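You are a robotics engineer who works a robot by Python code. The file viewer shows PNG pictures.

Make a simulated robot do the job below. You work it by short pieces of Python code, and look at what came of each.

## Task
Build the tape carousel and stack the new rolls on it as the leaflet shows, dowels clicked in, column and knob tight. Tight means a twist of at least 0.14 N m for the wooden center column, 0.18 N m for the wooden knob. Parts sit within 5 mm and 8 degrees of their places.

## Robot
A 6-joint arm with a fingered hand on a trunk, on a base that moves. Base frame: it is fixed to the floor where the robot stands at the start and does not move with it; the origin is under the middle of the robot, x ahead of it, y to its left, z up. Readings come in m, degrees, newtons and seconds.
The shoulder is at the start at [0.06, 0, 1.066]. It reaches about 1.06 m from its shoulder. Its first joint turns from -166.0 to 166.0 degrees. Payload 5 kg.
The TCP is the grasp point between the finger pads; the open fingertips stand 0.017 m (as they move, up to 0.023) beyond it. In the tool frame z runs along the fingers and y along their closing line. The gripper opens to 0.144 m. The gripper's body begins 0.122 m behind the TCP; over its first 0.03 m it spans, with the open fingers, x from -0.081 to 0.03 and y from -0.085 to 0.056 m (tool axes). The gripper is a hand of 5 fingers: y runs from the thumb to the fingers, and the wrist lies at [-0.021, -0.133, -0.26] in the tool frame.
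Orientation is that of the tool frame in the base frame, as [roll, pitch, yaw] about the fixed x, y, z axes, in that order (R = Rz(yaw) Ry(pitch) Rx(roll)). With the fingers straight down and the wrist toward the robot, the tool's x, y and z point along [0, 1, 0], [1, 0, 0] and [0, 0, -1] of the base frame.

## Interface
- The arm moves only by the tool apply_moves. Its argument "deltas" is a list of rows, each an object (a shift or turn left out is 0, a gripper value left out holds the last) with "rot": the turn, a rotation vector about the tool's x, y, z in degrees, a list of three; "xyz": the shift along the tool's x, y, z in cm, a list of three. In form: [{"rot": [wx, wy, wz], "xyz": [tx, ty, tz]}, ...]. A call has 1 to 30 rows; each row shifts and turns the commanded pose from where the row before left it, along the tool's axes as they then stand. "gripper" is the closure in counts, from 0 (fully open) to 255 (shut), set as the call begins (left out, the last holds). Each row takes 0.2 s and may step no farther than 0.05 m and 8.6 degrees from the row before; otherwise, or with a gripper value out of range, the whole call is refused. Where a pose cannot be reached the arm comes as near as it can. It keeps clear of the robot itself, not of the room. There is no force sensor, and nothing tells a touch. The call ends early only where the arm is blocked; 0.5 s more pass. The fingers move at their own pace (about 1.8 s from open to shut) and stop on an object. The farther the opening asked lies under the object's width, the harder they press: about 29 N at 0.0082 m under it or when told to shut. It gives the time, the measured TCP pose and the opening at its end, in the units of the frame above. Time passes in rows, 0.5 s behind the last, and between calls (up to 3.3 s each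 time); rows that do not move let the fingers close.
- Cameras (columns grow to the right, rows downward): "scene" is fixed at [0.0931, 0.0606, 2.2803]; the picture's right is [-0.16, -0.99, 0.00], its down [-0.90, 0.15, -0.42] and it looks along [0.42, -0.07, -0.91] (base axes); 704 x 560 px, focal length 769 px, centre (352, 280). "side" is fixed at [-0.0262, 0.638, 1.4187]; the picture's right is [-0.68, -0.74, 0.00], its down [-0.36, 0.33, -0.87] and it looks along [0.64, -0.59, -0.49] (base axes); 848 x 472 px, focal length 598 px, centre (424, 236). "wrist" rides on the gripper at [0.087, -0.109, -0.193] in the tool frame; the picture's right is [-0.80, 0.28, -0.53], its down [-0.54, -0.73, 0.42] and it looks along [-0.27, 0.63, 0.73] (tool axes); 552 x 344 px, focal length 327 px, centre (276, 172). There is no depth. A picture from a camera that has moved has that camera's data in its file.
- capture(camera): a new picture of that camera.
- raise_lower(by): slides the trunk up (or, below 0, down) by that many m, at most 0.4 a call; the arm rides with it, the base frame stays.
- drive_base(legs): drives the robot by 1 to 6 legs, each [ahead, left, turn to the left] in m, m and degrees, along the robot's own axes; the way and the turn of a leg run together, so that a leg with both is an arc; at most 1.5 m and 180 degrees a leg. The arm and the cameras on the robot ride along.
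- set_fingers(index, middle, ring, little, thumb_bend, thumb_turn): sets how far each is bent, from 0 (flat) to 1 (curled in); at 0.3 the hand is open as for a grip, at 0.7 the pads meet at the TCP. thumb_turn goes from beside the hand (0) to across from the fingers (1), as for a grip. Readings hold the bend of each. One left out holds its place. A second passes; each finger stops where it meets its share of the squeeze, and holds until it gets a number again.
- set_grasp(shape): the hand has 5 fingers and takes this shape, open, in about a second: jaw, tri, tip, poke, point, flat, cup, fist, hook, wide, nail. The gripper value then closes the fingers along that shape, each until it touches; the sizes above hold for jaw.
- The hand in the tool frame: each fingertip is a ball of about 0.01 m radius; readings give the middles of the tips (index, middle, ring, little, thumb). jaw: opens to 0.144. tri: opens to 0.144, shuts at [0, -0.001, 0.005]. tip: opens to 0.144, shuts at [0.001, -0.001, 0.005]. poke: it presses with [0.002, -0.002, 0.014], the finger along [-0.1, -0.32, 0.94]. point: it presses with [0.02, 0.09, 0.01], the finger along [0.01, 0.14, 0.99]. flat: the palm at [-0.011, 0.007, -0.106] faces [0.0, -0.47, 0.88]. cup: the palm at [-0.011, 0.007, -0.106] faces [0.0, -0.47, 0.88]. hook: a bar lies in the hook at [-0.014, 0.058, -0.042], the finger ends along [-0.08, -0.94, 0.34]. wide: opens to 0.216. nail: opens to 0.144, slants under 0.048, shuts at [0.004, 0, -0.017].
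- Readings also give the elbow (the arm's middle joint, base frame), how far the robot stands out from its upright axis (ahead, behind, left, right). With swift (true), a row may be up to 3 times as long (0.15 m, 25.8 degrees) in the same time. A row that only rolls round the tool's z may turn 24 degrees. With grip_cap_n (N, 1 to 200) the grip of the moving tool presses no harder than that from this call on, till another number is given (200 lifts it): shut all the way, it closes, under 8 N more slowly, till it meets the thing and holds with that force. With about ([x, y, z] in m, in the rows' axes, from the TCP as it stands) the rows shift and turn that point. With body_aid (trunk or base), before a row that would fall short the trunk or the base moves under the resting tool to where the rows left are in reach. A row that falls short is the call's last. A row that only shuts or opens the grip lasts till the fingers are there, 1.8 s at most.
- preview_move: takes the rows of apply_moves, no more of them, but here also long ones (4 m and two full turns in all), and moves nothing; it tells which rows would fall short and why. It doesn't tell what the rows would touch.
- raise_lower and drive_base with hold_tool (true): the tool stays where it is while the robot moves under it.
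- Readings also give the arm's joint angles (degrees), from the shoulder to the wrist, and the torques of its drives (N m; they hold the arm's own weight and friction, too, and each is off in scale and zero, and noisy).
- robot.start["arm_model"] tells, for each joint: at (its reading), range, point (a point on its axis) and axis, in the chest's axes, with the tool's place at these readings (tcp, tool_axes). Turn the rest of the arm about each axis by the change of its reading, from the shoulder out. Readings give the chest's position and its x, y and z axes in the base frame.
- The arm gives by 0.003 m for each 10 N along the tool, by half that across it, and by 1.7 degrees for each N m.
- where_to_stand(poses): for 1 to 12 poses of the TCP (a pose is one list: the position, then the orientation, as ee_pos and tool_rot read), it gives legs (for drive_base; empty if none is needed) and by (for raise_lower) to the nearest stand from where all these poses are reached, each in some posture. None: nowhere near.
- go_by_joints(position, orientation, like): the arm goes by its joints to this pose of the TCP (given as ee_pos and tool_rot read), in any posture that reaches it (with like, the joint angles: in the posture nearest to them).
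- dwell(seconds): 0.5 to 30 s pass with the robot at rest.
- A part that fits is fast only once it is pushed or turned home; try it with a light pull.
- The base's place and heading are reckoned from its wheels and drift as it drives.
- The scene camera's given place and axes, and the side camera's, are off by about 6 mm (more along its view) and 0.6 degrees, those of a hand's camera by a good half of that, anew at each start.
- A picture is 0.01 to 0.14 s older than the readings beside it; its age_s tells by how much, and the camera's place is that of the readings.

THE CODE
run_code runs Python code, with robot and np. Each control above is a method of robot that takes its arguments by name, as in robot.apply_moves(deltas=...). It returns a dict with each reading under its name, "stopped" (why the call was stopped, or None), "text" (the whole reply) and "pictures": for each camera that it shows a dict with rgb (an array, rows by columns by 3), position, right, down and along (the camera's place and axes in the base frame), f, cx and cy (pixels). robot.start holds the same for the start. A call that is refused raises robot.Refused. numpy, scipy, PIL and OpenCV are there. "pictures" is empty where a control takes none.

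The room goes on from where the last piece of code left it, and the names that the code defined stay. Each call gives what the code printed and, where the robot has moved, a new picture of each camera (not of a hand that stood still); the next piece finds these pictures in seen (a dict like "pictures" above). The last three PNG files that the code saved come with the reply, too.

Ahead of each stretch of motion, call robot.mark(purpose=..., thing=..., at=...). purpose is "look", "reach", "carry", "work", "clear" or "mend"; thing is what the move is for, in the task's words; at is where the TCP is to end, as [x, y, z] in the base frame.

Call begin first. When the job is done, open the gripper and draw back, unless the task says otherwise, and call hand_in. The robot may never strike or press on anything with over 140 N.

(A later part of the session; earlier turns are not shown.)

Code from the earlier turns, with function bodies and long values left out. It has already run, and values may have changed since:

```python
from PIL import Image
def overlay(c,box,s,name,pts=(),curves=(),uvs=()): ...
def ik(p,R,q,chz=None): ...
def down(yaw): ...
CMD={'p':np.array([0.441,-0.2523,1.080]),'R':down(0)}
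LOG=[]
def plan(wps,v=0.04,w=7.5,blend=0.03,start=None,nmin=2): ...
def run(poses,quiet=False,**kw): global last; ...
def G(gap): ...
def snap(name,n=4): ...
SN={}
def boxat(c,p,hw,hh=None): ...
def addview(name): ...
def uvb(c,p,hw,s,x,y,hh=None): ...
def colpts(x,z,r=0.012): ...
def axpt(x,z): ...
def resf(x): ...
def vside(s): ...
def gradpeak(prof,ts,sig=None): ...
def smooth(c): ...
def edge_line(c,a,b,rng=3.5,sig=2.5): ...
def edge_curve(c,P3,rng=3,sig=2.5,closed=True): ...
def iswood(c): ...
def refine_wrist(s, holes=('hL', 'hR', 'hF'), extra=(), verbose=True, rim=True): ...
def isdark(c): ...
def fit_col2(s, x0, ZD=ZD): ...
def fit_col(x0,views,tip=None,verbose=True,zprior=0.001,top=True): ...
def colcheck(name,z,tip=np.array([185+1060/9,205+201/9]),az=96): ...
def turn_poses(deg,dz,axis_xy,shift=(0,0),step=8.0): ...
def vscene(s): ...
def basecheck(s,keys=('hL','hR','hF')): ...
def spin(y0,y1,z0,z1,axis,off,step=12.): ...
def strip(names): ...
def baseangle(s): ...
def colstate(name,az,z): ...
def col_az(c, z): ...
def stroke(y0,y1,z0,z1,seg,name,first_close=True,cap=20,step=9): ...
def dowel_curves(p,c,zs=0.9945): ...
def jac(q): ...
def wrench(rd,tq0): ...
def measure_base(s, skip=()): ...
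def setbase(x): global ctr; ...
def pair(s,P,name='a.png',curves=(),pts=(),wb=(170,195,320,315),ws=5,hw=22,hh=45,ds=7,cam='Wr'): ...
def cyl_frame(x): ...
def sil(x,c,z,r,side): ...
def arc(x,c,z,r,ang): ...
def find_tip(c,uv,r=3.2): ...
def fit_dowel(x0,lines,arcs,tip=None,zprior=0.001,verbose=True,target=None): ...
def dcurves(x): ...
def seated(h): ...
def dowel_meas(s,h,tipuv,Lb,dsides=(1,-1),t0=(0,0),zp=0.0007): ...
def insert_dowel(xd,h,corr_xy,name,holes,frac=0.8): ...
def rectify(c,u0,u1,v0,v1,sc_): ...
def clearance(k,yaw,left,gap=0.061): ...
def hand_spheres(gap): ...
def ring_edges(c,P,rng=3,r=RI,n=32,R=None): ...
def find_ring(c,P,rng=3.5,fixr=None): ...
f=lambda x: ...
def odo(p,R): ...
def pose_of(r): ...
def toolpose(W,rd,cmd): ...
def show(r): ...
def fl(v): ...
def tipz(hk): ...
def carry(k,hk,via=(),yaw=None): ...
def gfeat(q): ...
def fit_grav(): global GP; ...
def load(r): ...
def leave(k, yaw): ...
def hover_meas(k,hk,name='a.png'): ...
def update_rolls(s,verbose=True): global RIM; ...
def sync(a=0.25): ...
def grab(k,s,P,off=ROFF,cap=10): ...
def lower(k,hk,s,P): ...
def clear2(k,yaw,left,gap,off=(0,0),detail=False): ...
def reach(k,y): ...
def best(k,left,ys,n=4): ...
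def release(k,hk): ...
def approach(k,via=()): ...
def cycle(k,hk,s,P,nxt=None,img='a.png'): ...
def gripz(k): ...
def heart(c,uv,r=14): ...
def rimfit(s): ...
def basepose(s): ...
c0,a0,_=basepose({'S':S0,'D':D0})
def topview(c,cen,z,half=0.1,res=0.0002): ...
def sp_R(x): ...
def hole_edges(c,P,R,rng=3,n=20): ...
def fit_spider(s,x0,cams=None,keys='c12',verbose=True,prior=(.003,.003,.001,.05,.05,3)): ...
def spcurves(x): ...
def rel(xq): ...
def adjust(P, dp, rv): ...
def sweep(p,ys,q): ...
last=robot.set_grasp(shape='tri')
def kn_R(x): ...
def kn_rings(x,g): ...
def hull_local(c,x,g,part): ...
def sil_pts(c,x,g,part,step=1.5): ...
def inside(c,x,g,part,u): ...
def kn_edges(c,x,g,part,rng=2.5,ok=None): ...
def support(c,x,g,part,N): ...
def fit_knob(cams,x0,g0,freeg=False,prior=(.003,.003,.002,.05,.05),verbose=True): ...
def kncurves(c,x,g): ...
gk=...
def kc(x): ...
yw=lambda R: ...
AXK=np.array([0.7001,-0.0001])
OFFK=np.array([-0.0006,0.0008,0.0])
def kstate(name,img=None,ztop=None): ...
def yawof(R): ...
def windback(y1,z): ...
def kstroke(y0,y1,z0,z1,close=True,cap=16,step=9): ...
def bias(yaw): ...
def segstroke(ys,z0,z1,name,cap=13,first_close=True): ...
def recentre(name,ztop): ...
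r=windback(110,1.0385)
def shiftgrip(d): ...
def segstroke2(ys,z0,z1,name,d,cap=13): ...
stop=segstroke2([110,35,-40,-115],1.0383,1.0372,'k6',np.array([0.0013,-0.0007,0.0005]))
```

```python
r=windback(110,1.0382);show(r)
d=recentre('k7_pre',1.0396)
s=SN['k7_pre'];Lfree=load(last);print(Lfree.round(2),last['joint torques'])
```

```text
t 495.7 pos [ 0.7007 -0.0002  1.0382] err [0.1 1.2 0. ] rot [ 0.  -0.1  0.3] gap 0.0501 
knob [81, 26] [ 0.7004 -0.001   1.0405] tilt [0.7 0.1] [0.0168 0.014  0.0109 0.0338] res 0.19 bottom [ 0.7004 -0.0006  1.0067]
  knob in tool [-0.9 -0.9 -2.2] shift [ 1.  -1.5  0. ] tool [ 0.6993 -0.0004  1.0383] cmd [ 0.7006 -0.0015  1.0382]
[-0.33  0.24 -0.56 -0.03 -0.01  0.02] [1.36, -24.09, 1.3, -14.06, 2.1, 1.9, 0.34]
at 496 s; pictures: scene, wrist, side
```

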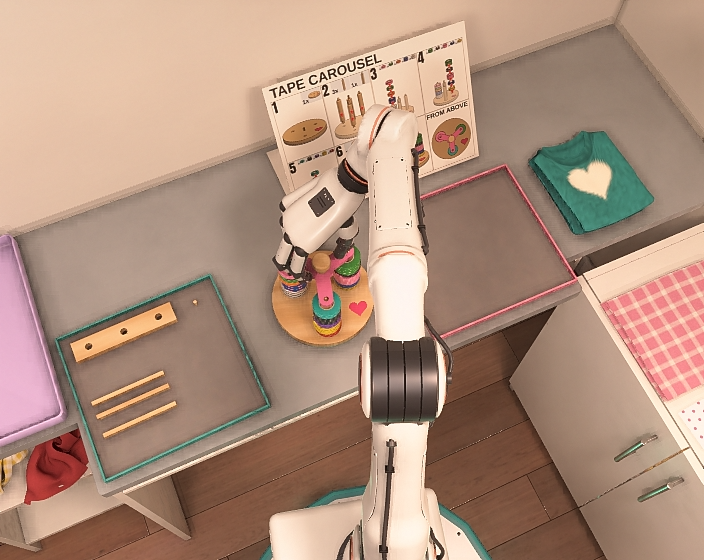

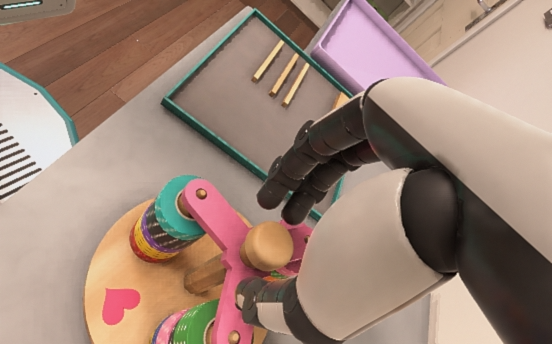

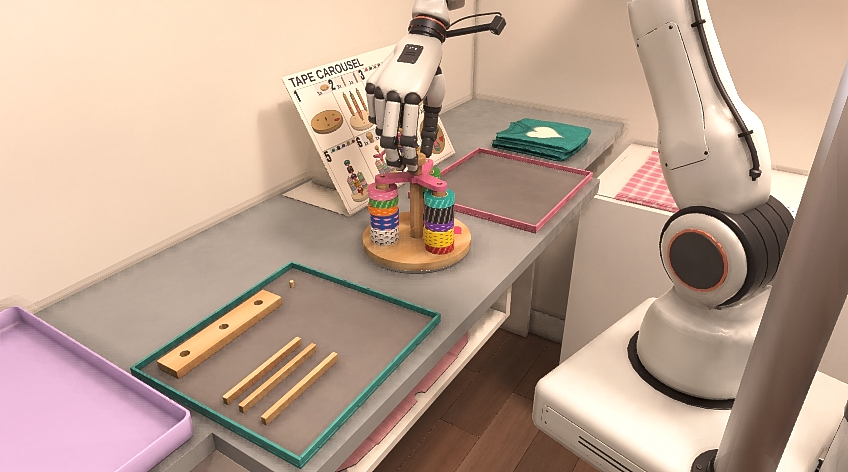

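```python
p=shiftgrip(np.array([0.0009,-0.0008,-0.0003]))
ys=[110,60,20,-20,-60,-100];zs=[1.0382,1.0360,1.0357,1.0355,1.0353,1.0352]
for i in range(len(ys)-1):
    ps=([(p,CMD['R'])]*3 if i==0 else [])+spin(ys[i],ys[i+1],zs[i],zs[i+1],AXK,OFFK,step=8.5)
    r=run(ps,gripper=255,grip_cap_n=17)
    s,xq=kstate(f'k7_{i}','a.png')
    L=load(last);f=last['fingertips'];tw=f[4][0]-0.5*(f[0][0]+f[1][0])
    print('  yaw',ys[i+1],'Mz',L[5].round(2),'finger shear',round(tw*1000,1))
    if L[5]<-0.16 or tw<-0.0025 or last['stopped']: break
```

```text
t 498.2 pos [ 0.6994 -0.0016  1.0361] err [-0.7 -0.7  0.1] rot [ 0.3  0.2 -0.1] gap 0.0251 
knob [72, 17, 25, 17] [ 0.6997 -0.0001  1.0395] tilt [-1.1  0.1] [0.0168 0.014  0.0109 0.0338] res 0.27 bottom [ 0.6997 -0.0008  1.0057]
  tool [ 0.6984 -0.0011  1.0359] load [ 3.4  -2.12  1.01  0.08 -0.02 -0.01] t7 0.14 tips [0.0132, 0.0222, 0.0053] [-0.0129, 0.0224, 0.006] [-0.0001, -0.0237, 0.0032]
  base [-0.  0.] 0.11 74
  yaw 60 Mz -0.01 finger shear -0.2
t 499.9 pos [ 0.7011 -0.      1.0354] err [ 0.9  0.3 -0.3] rot [0.2 0.2 0. ] gap 0.0236 
knob [66, 17, 22, 19] [0.6995 0.0006 1.0397] tilt [-2.2 -0.6] [0.0168 0.014  0.0109 0.0338] res 0.27 bottom [ 0.6999 -0.0007  1.0059]
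  tool [0.6992 0.0007 1.0352] load [ 4.6  -1.79 -0.16 -0.07  0.04  0.01] t7 0.2 tips [0.0124, 0.0212, 0.0054] [-0.0129, 0.0224, 0.006] [-0.0001, -0.0237, 0.0032]
  base [0.6 0.1] -4.82 71
  yaw 20 Mz 0.01 finger shear 0.2
t 501.7 pos [0.7006 0.0021 1.036 ] err [-0.2  1.9  0.5] rot [-0.  -0.1  0.1] gap 0.0236 
knob [68, 18, 13, 17] [ 0.7001 -0.      1.0392] tilt [-1.   0.6] [0.0168 0.014  0.0109 0.0338] res 0.24 bottom [ 0.6998 -0.0006  1.0053]
  tool [0.6999 0.0015 1.0353] load [ 1.43 -4.33 -1.17  0.02  0.    0.01] t7 0.19 tips [0.0119, 0.0216, 0.0048] [-0.0129, 0.0224, 0.006] [-0.0007, -0.024, 0.004]
  base [ 0.3 -0.1] 1.27 63
  yaw -20 Mz 0.01 finger shear -0.2
t 503.1 pos [0.7025 0.0011 1.0363] err [1.  0.8 1. ] rot [-0.1 -0.2  0.5] gap 0.0234 
knob [65, 18, 16, 17] [ 0.7008 -0.0006  1.0397] tilt [3.5 0.9] [0.0168 0.014  0.0109 0.0338] res 0.4 bottom [0.7002 0.0015 1.0059]
  tool [0.702  0.0013 1.0356] load [-0.49 -4.2  -1.12  0.01 -0.02 -0.1 ] t7 0.34 tips [0.0114, 0.0202, 0.0048] [-0.0129, 0.0224, 0.006] [-0.0026, -0.0241, 0.0037]
  base [ 0.3 -0.1] -0.02 47
  yaw -60 Mz -0.1 finger shear -1.9
t 504.6 pos [0.7023 0.0003 1.0355] err [0.  0.4 0.3] rot [ 0.1 -0.   0.4] gap 0.0234 
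knob [72, 24, 27, 19] [ 0.7006 -0.0004  1.0389] tilt [-0.7  1.4] [0.0168 0.014  0.0109 0.0338] res 0.24 bottom [ 0.6997 -0.0009  1.0051]
  tool [0.7016 0.0001 1.035 ] load [-0.31 -1.01  0.96  0.06  0.03 -0.21] t7 0.5 tips [0.0114, 0.0202, 0.0048] [-0.0129, 0.0224, 0.006] [-0.0049, -0.0231, 0.0038]
  base [ 0.3 -0.2] -0.14 69
  yaw -100 Mz -0.21 finger shear -4.2
at 505 s; pictures: scene, wrist, side, a.png
```

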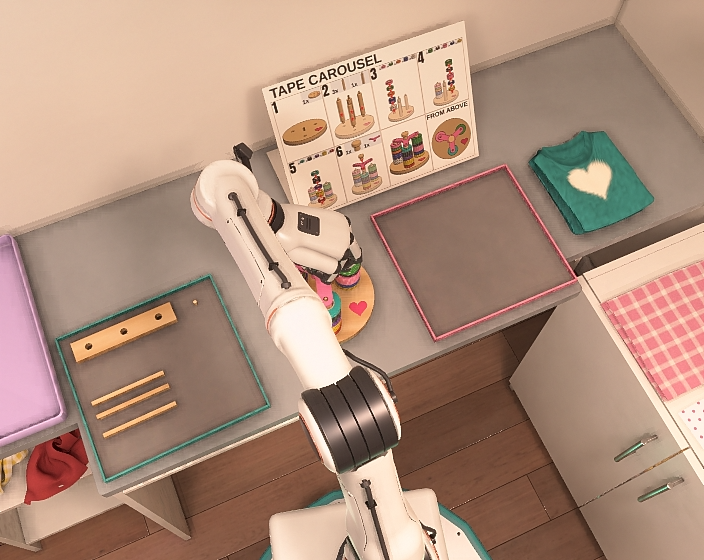

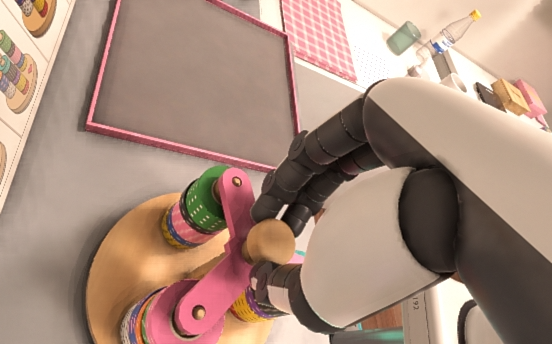

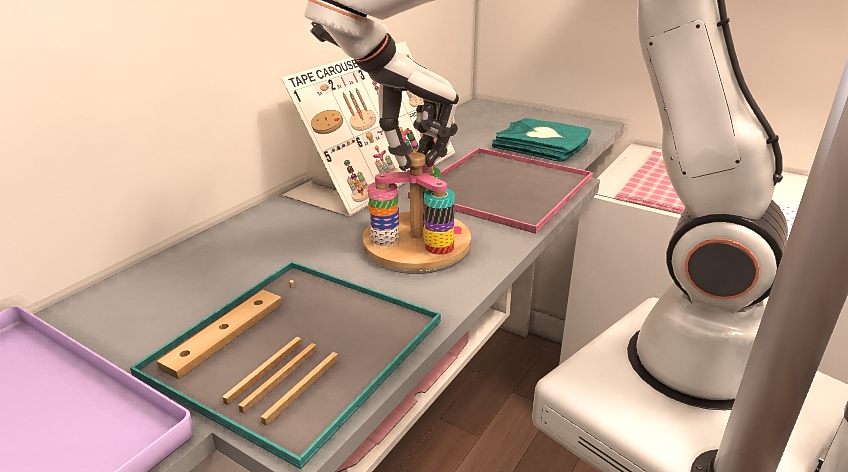

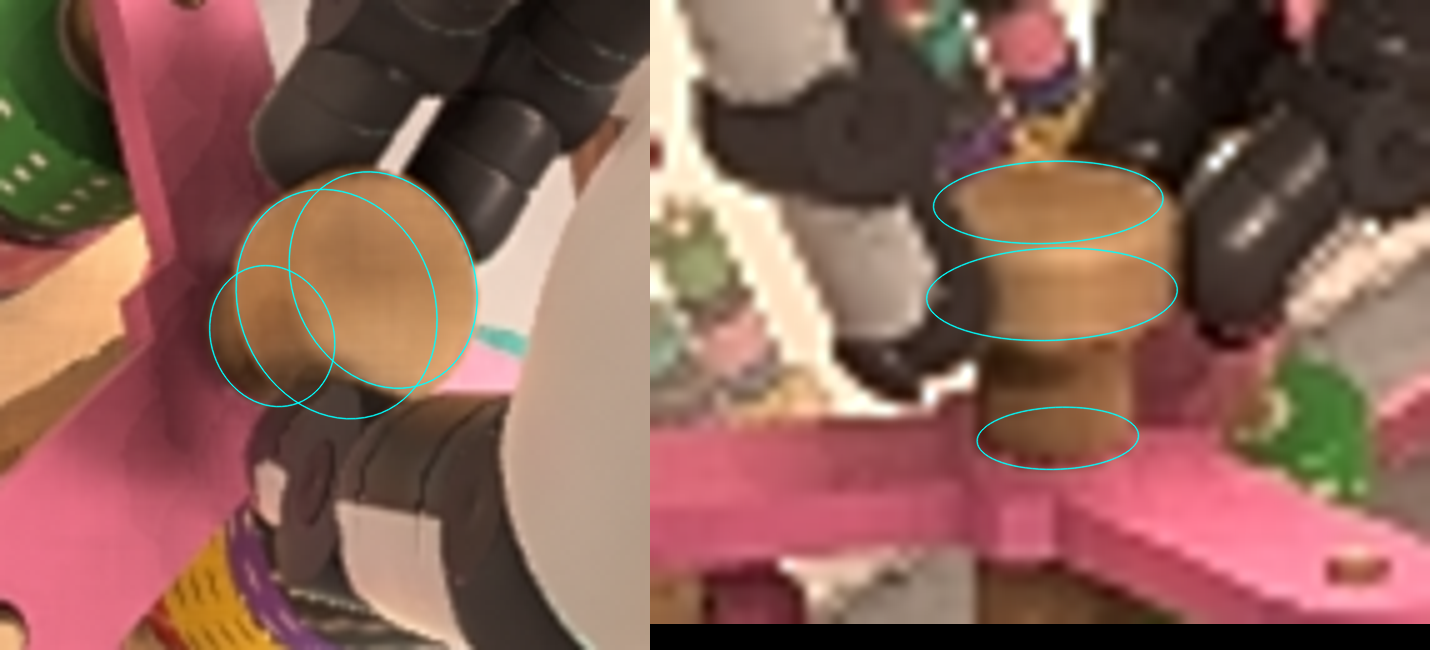

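```python
def load_old(rd):
    return load(rd)
for i in range(20,31):
    try: print(i,round(yawof(LOG[i][1])),load(LOG[i][2]).round(2),LOG[i][2]['fingertips'][4][0])
    except Exception as e: print(i,e)
tiles=[]
for k in ('k6_2','k7_0','k7_4'):
    im=Image.fromarray(SN[k]['D']['rgb']).crop((362,165,472,275)).resize((550,550),Image.BICUBIC);tiles.append(np.array(im))
Image.fromarray(np.hstack(tiles)).save('a.png')
```

```text
20 -40 [-0.03  2.78  0.68 -0.05  0.02  0.01] -0.0008
21 -115 [-1.93 -1.58 -1.16 -0.07 -0.02 -0.04] 0.0013
22 110 [ 0.49  0.01 -0.19 -0.01  0.01 -0.06] -0.0004
23 35 [ 1.54  0.68  2.14 -0.06  0.02 -0.  ] 0.0
24 -40 [ 0.45 -0.57 -0.45  0.01  0.02 -0.07] 0.0
25 -115 [-1.2   0.04 -0.92 -0.02 -0.02 -0.1 ] 0.0
26 110 [-0.02 -0.1   0.4   0.02  0.01  0.04] 0.0
27 54 [-1.03  3.94 -0.67 -0.02 -0.01  0.06] 0.0
28 -2 [ 2.24 -0.73 -2.76 -0.03  0.02 -0.31] -0.0027
29 -22 [ 2.5  -4.06 -1.21  0.08 -0.02 -0.34] -0.0056
30 -22 [-0.5   0.39  0.41 -0.02 -0.01  0.01] 0.0006
at 505 s; pictures: a.png
```

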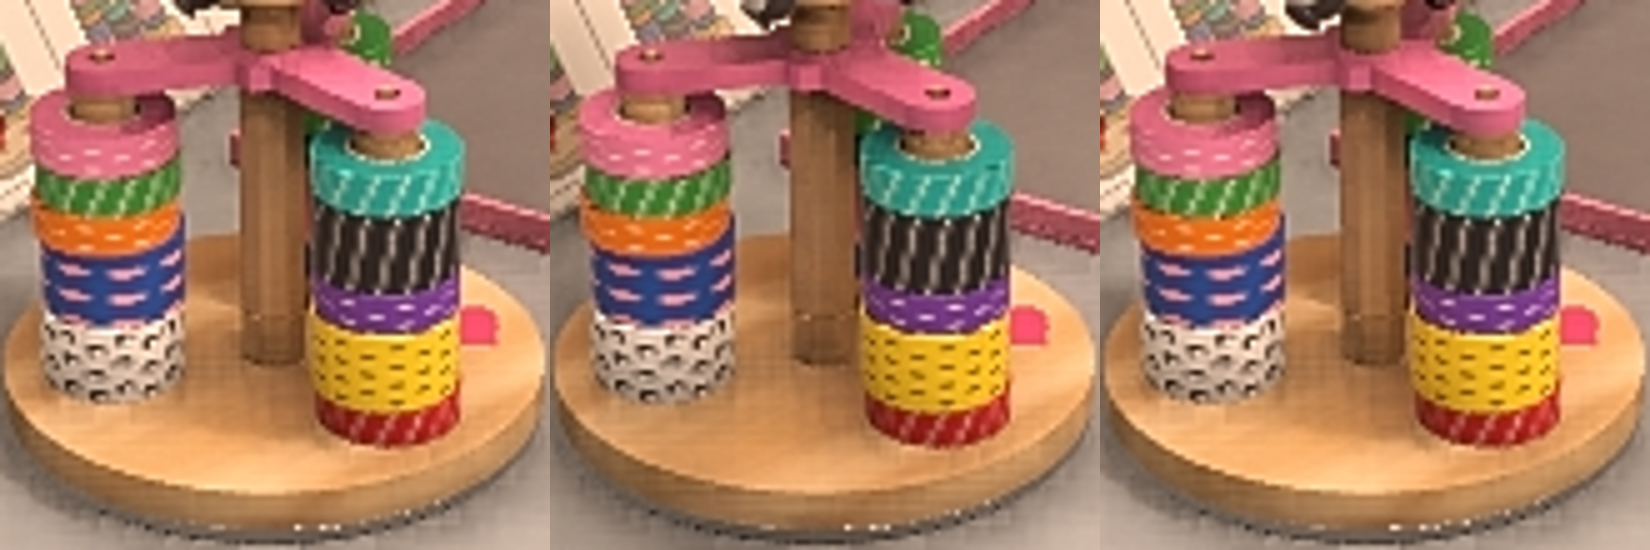

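```python
def bias(yaw): return np.array([np.interp(yaw,[-115,110],[.0015,.0008]),np.interp(yaw,[-115,110],[-.0007,-.0004])])
r=run(spin(-100,-125,1.0352,1.0343,AXK,OFFK,step=7),gripper=255,grip_cap_n=24)
s,xq=kstate('k7_5','a.png')
L=load(last);f=last['fingertips'];print(L.round(2),f[4][0]-0.5*(f[0][0]+f[1][0]),last['joint angles'],last['joint torques'])
```

```text
t 506.2 pos [ 0.7025 -0.0008  1.0349] err [-0.1 -0.3  0.6] rot [-0.1 -0.1  0.9] gap 0.0219 
knob [74, 22, 27, 19] [ 0.7002 -0.0004  1.0391] tilt [0.4 1.2] [0.0168 0.014  0.0109 0.0338] res 0.25 bottom [ 0.6994 -0.0001  1.0053]
  tool [ 0.7018 -0.0002  1.0351] load [-1.77  0.14 -3.08 -0.06  0.   -0.43] t7 0.59 tips [0.0114, 0.0202, 0.0048] [-0.0129, 0.0224, 0.006] [-0.0049, -0.0231, 0.0038]
  base [-0.5  0.4] 0.71 68
[-1.77  0.14 -3.08 -0.06  0.   -0.43] -0.00415 [-14.7, 25.9, 0.0, 79.4, -70.6, 129.2, 92.8] [1.74, -22.2, 1.67, -12.48, -0.69, 0.86, 0.59]
at 506 s; pictures: scene, wrist, side, a.png
```

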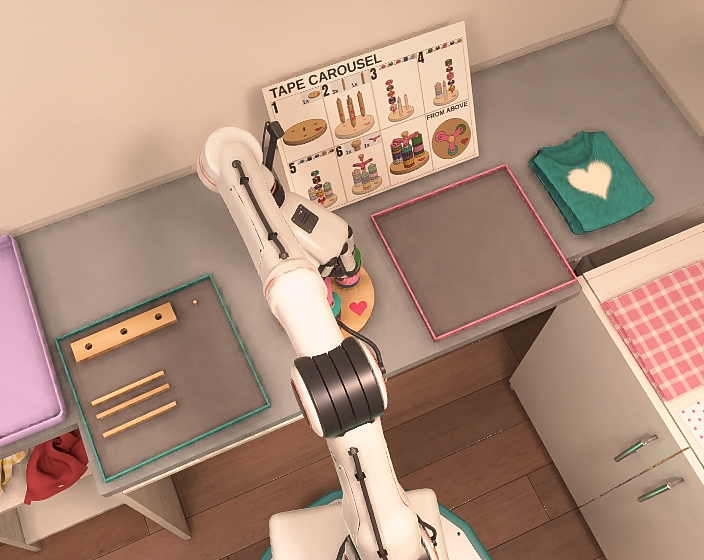

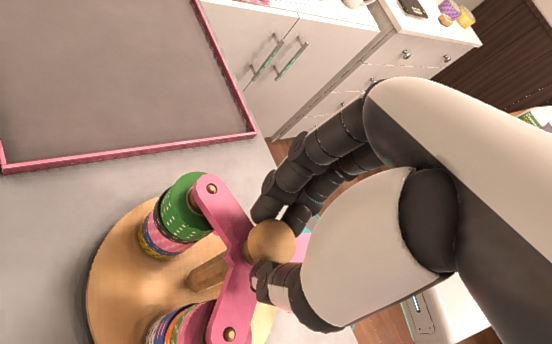

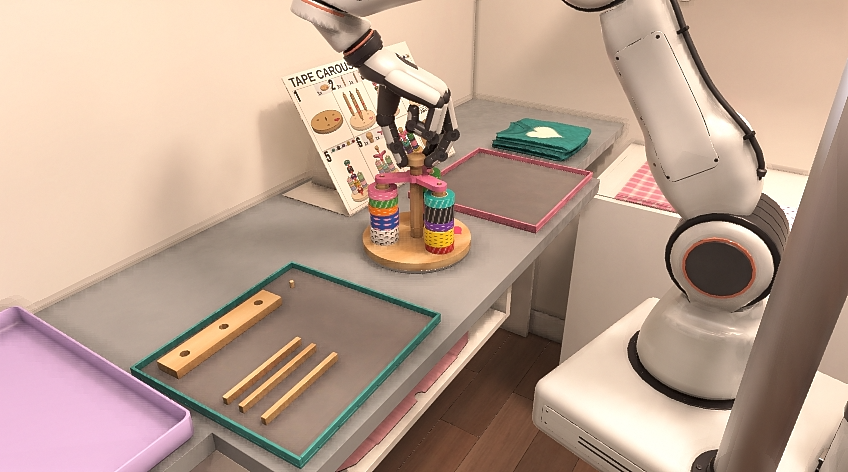

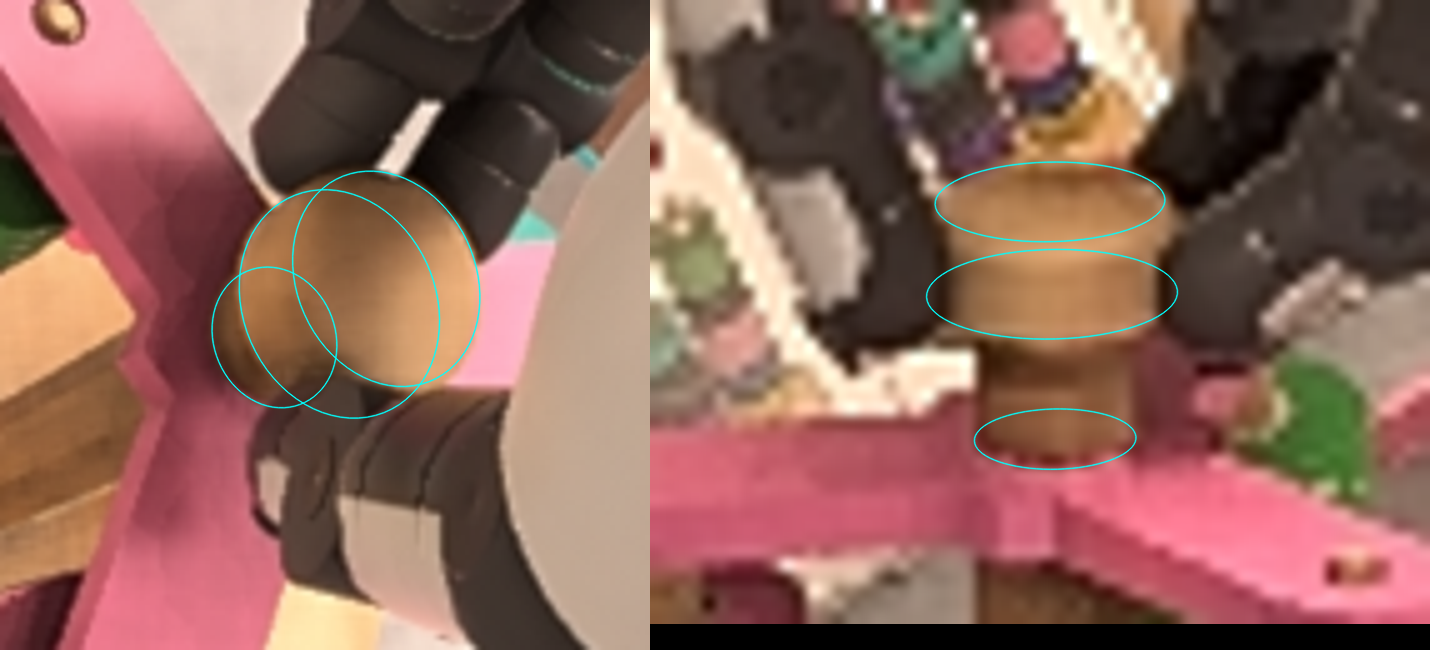

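```python
pe=np.array([0.50,-0.22,1.17])
robot.mark(purpose='clear',thing='wooden knob',at=[float(v) for v in pe])
r=run([(CMD['p'],CMD['R'])],gripper=G(0.06),quiet=True)
print('unloaded',load(last).round(2),last['joint torques'][6]);show(last)
p0=CMD['p'].copy()
poses=plan([((p0[0],p0[1],1.115),down(-122)),(pe,down(-70))],v=0.035,w=6,blend=0.025)
q=last['joint angles']
for p,R in poses[::3]+poses[-1:]:
    q,e=ik(p,R,q);print(p.round(3),np.round(q),round(e,4))
r=run(poses,gripper=0)
s=snap('final',5)
overlay(vside(s),(345,135,490,285),7,'a.png')
overlay(vscene(s),(255,225,395,360),7,'b.png')
overlay(vscene(s),(255,15,490,230),5,'c.png')
```

```text
unloaded [-0.85 -0.72  0.16  0.01 -0.01  0.  ] 0.34
t 507.9 pos [ 0.7026 -0.0012  1.0335] err [ 0.  -0.7 -0.8] rot [-0.1  0.1  0.1] gap 0.0604 
[ 0.703 -0.     1.048] [-15.  26.   0.  78. -72. 132.  91.] 0.0
[ 0.681 -0.024  1.121] [-14.  17.   0.  80. -80. 136.  77.] 0.0
[ 0.615 -0.096  1.139] [ -9.  -2.   0. 101. -73. 115.  72.] 0.0
[ 0.548 -0.167  1.157] [  1. -20.   0. 115. -66.  97.  56.] 0.0
[ 0.5  -0.22  1.17] [ 16. -31.   0. 121. -55.  82.  36.] 0.0
[ 0.5  -0.22  1.17] [ 16. -31.   0. 121. -55.  82.  36.] 0.0
t 511.5 pos [ 0.5008 -0.2227  1.1713] err [ 0.8 -2.7  1.3] rot [ 0.1 -0.1  0.1] gap 0.1387
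at 512 s; pictures: scene, wrist, side, a.png, b.png, c.png
```

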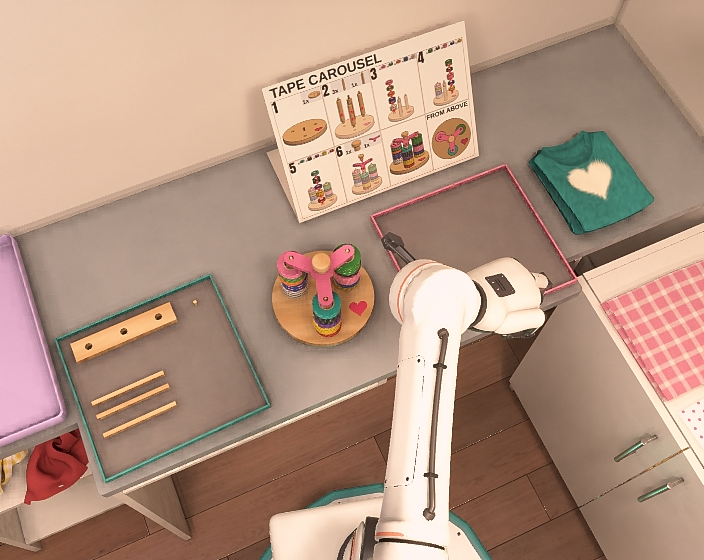

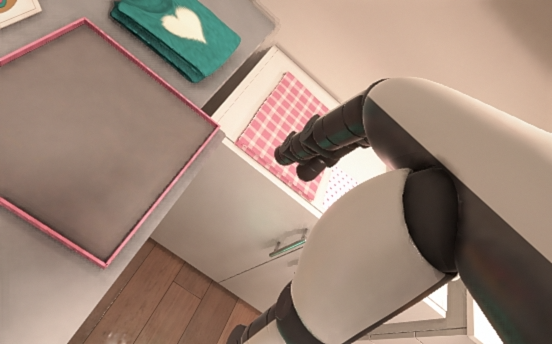

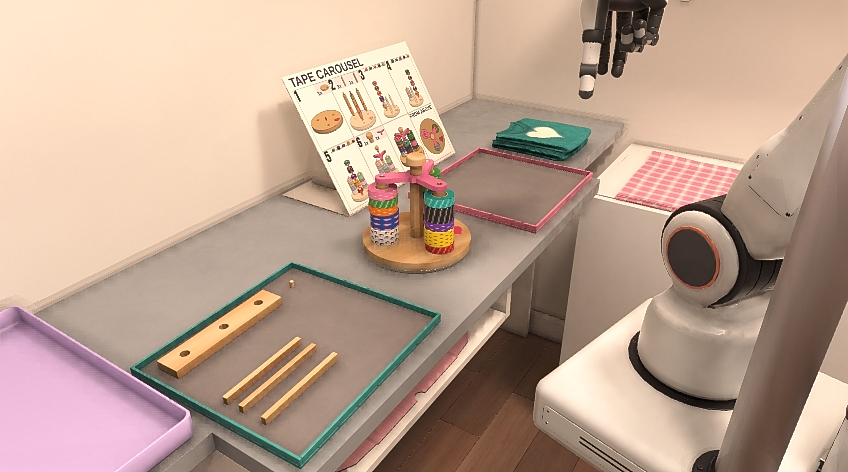

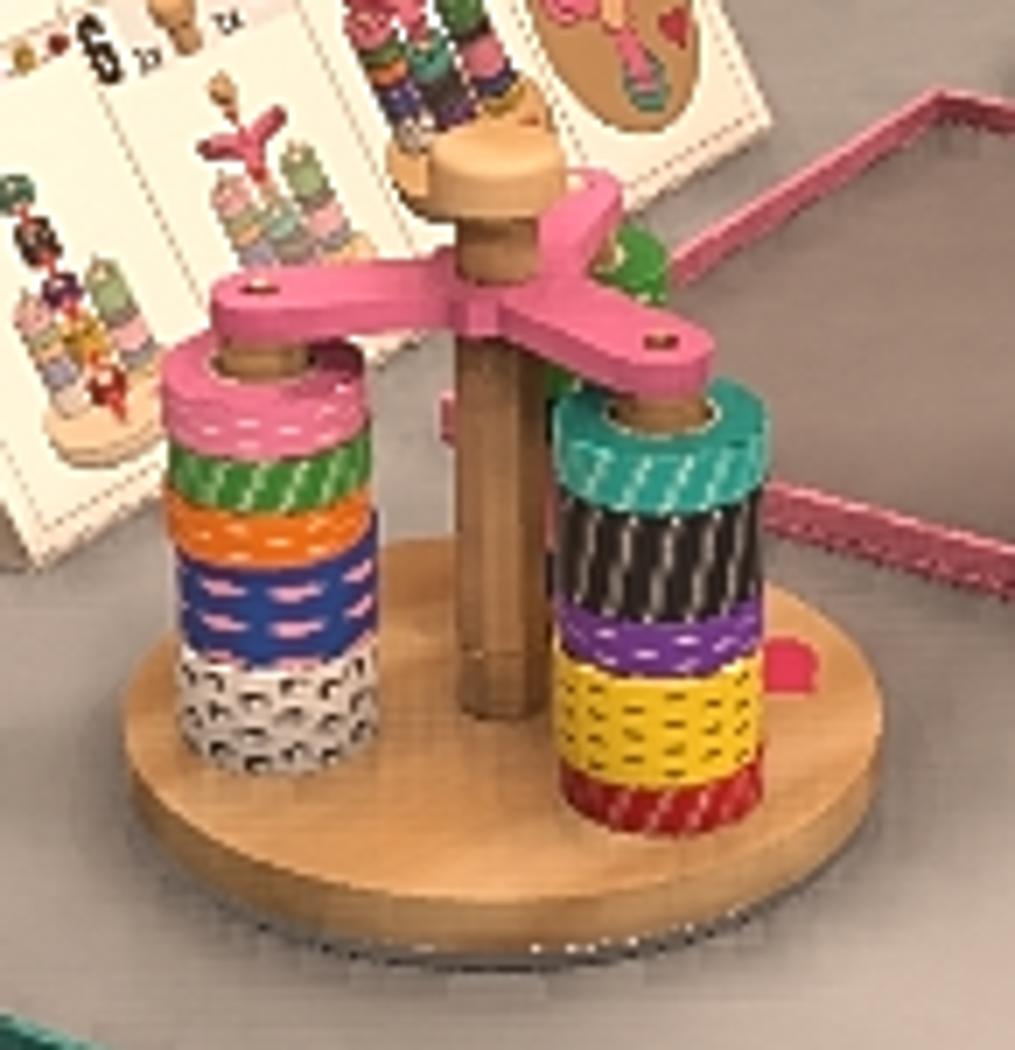

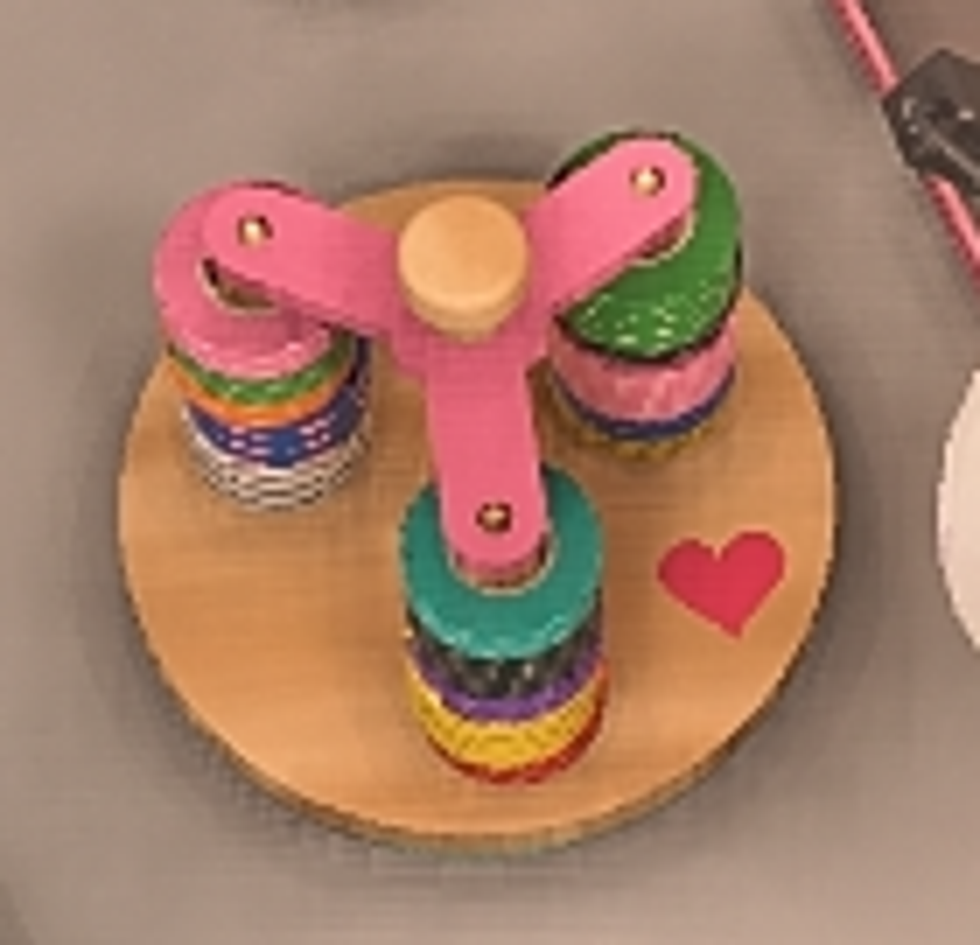

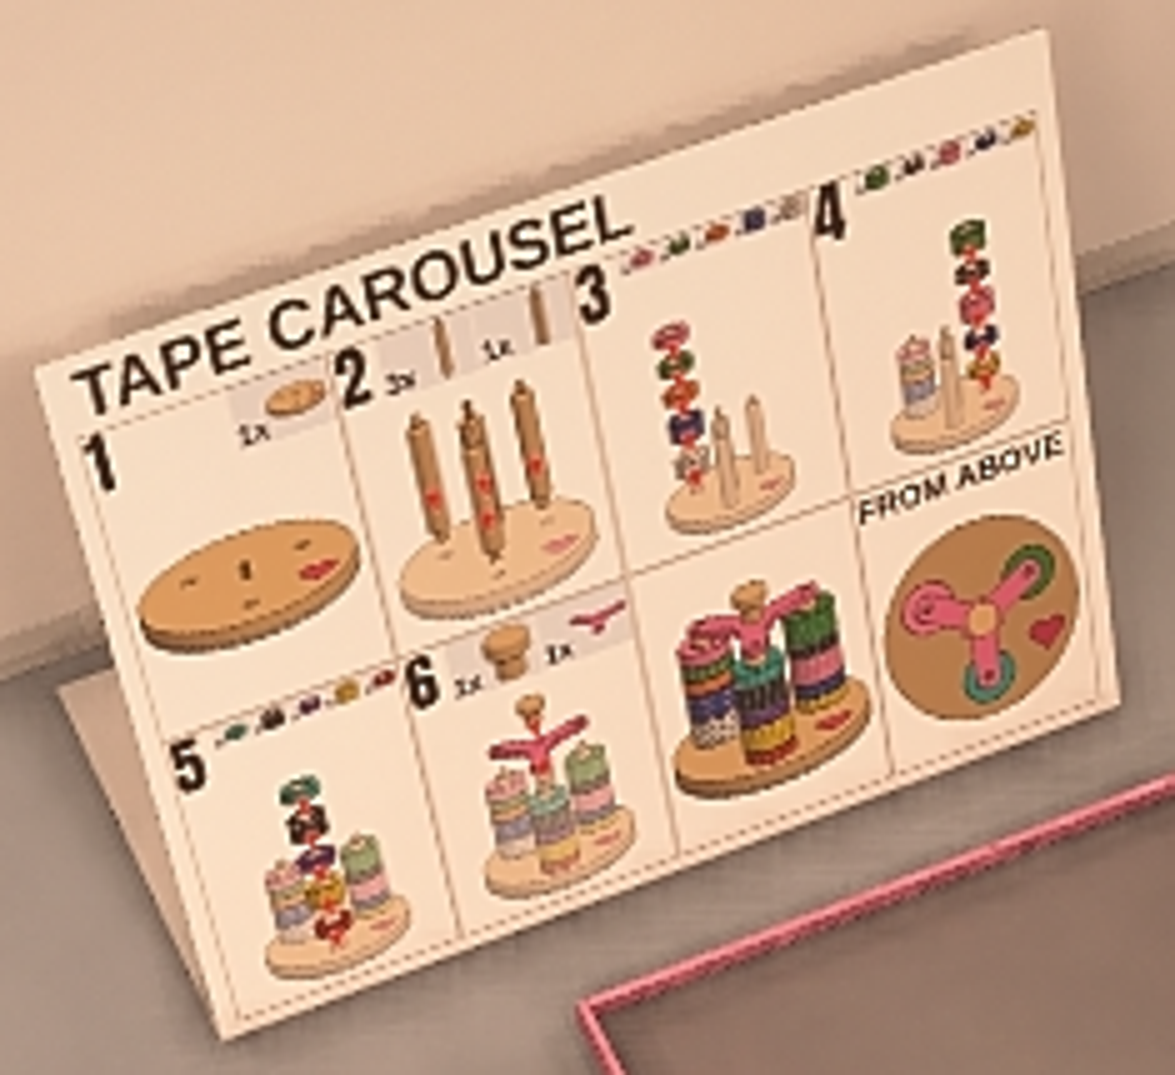

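```python
c,a,n=basepose(s);print('base shift mm',np.round((c-c0)*1000,1),'turn',round(a-a0,2))
xf=fit_spider(s,np.r_[0.6997,0,1.0055,0,0,179.5],[(vside(s),'123'),(vscene(s),'123'),(SN['k7_5']['Wr'],'12')],prior=(.003,.003,.001,.02,.02,3))
xq,_,_=fit_knob([(vside(s),[0,1],None),(vscene(s),[0],None)],np.r_[0.6998,0,1.039,0,0],gk,prior=(.002,.002,.002,.02,.02))
```

```text
base shift mm [ 0.1 -0.1] turn -0.04
spider 68 [0.6993 0.0003 1.0058] tilt [-0.79  0.05] az 178.52 res 0.09
knob [27, 19, 31] [0.699  0.0002 1.0394] tilt [-0.7 -0.8] [0.0168 0.014  0.0109 0.0338] res 0.22 bottom [ 0.6995 -0.0002  1.0056]
at 512 s; pictures: none, as the robot has not moved
```

Request:
hand_in()

```text
Handed in.
```

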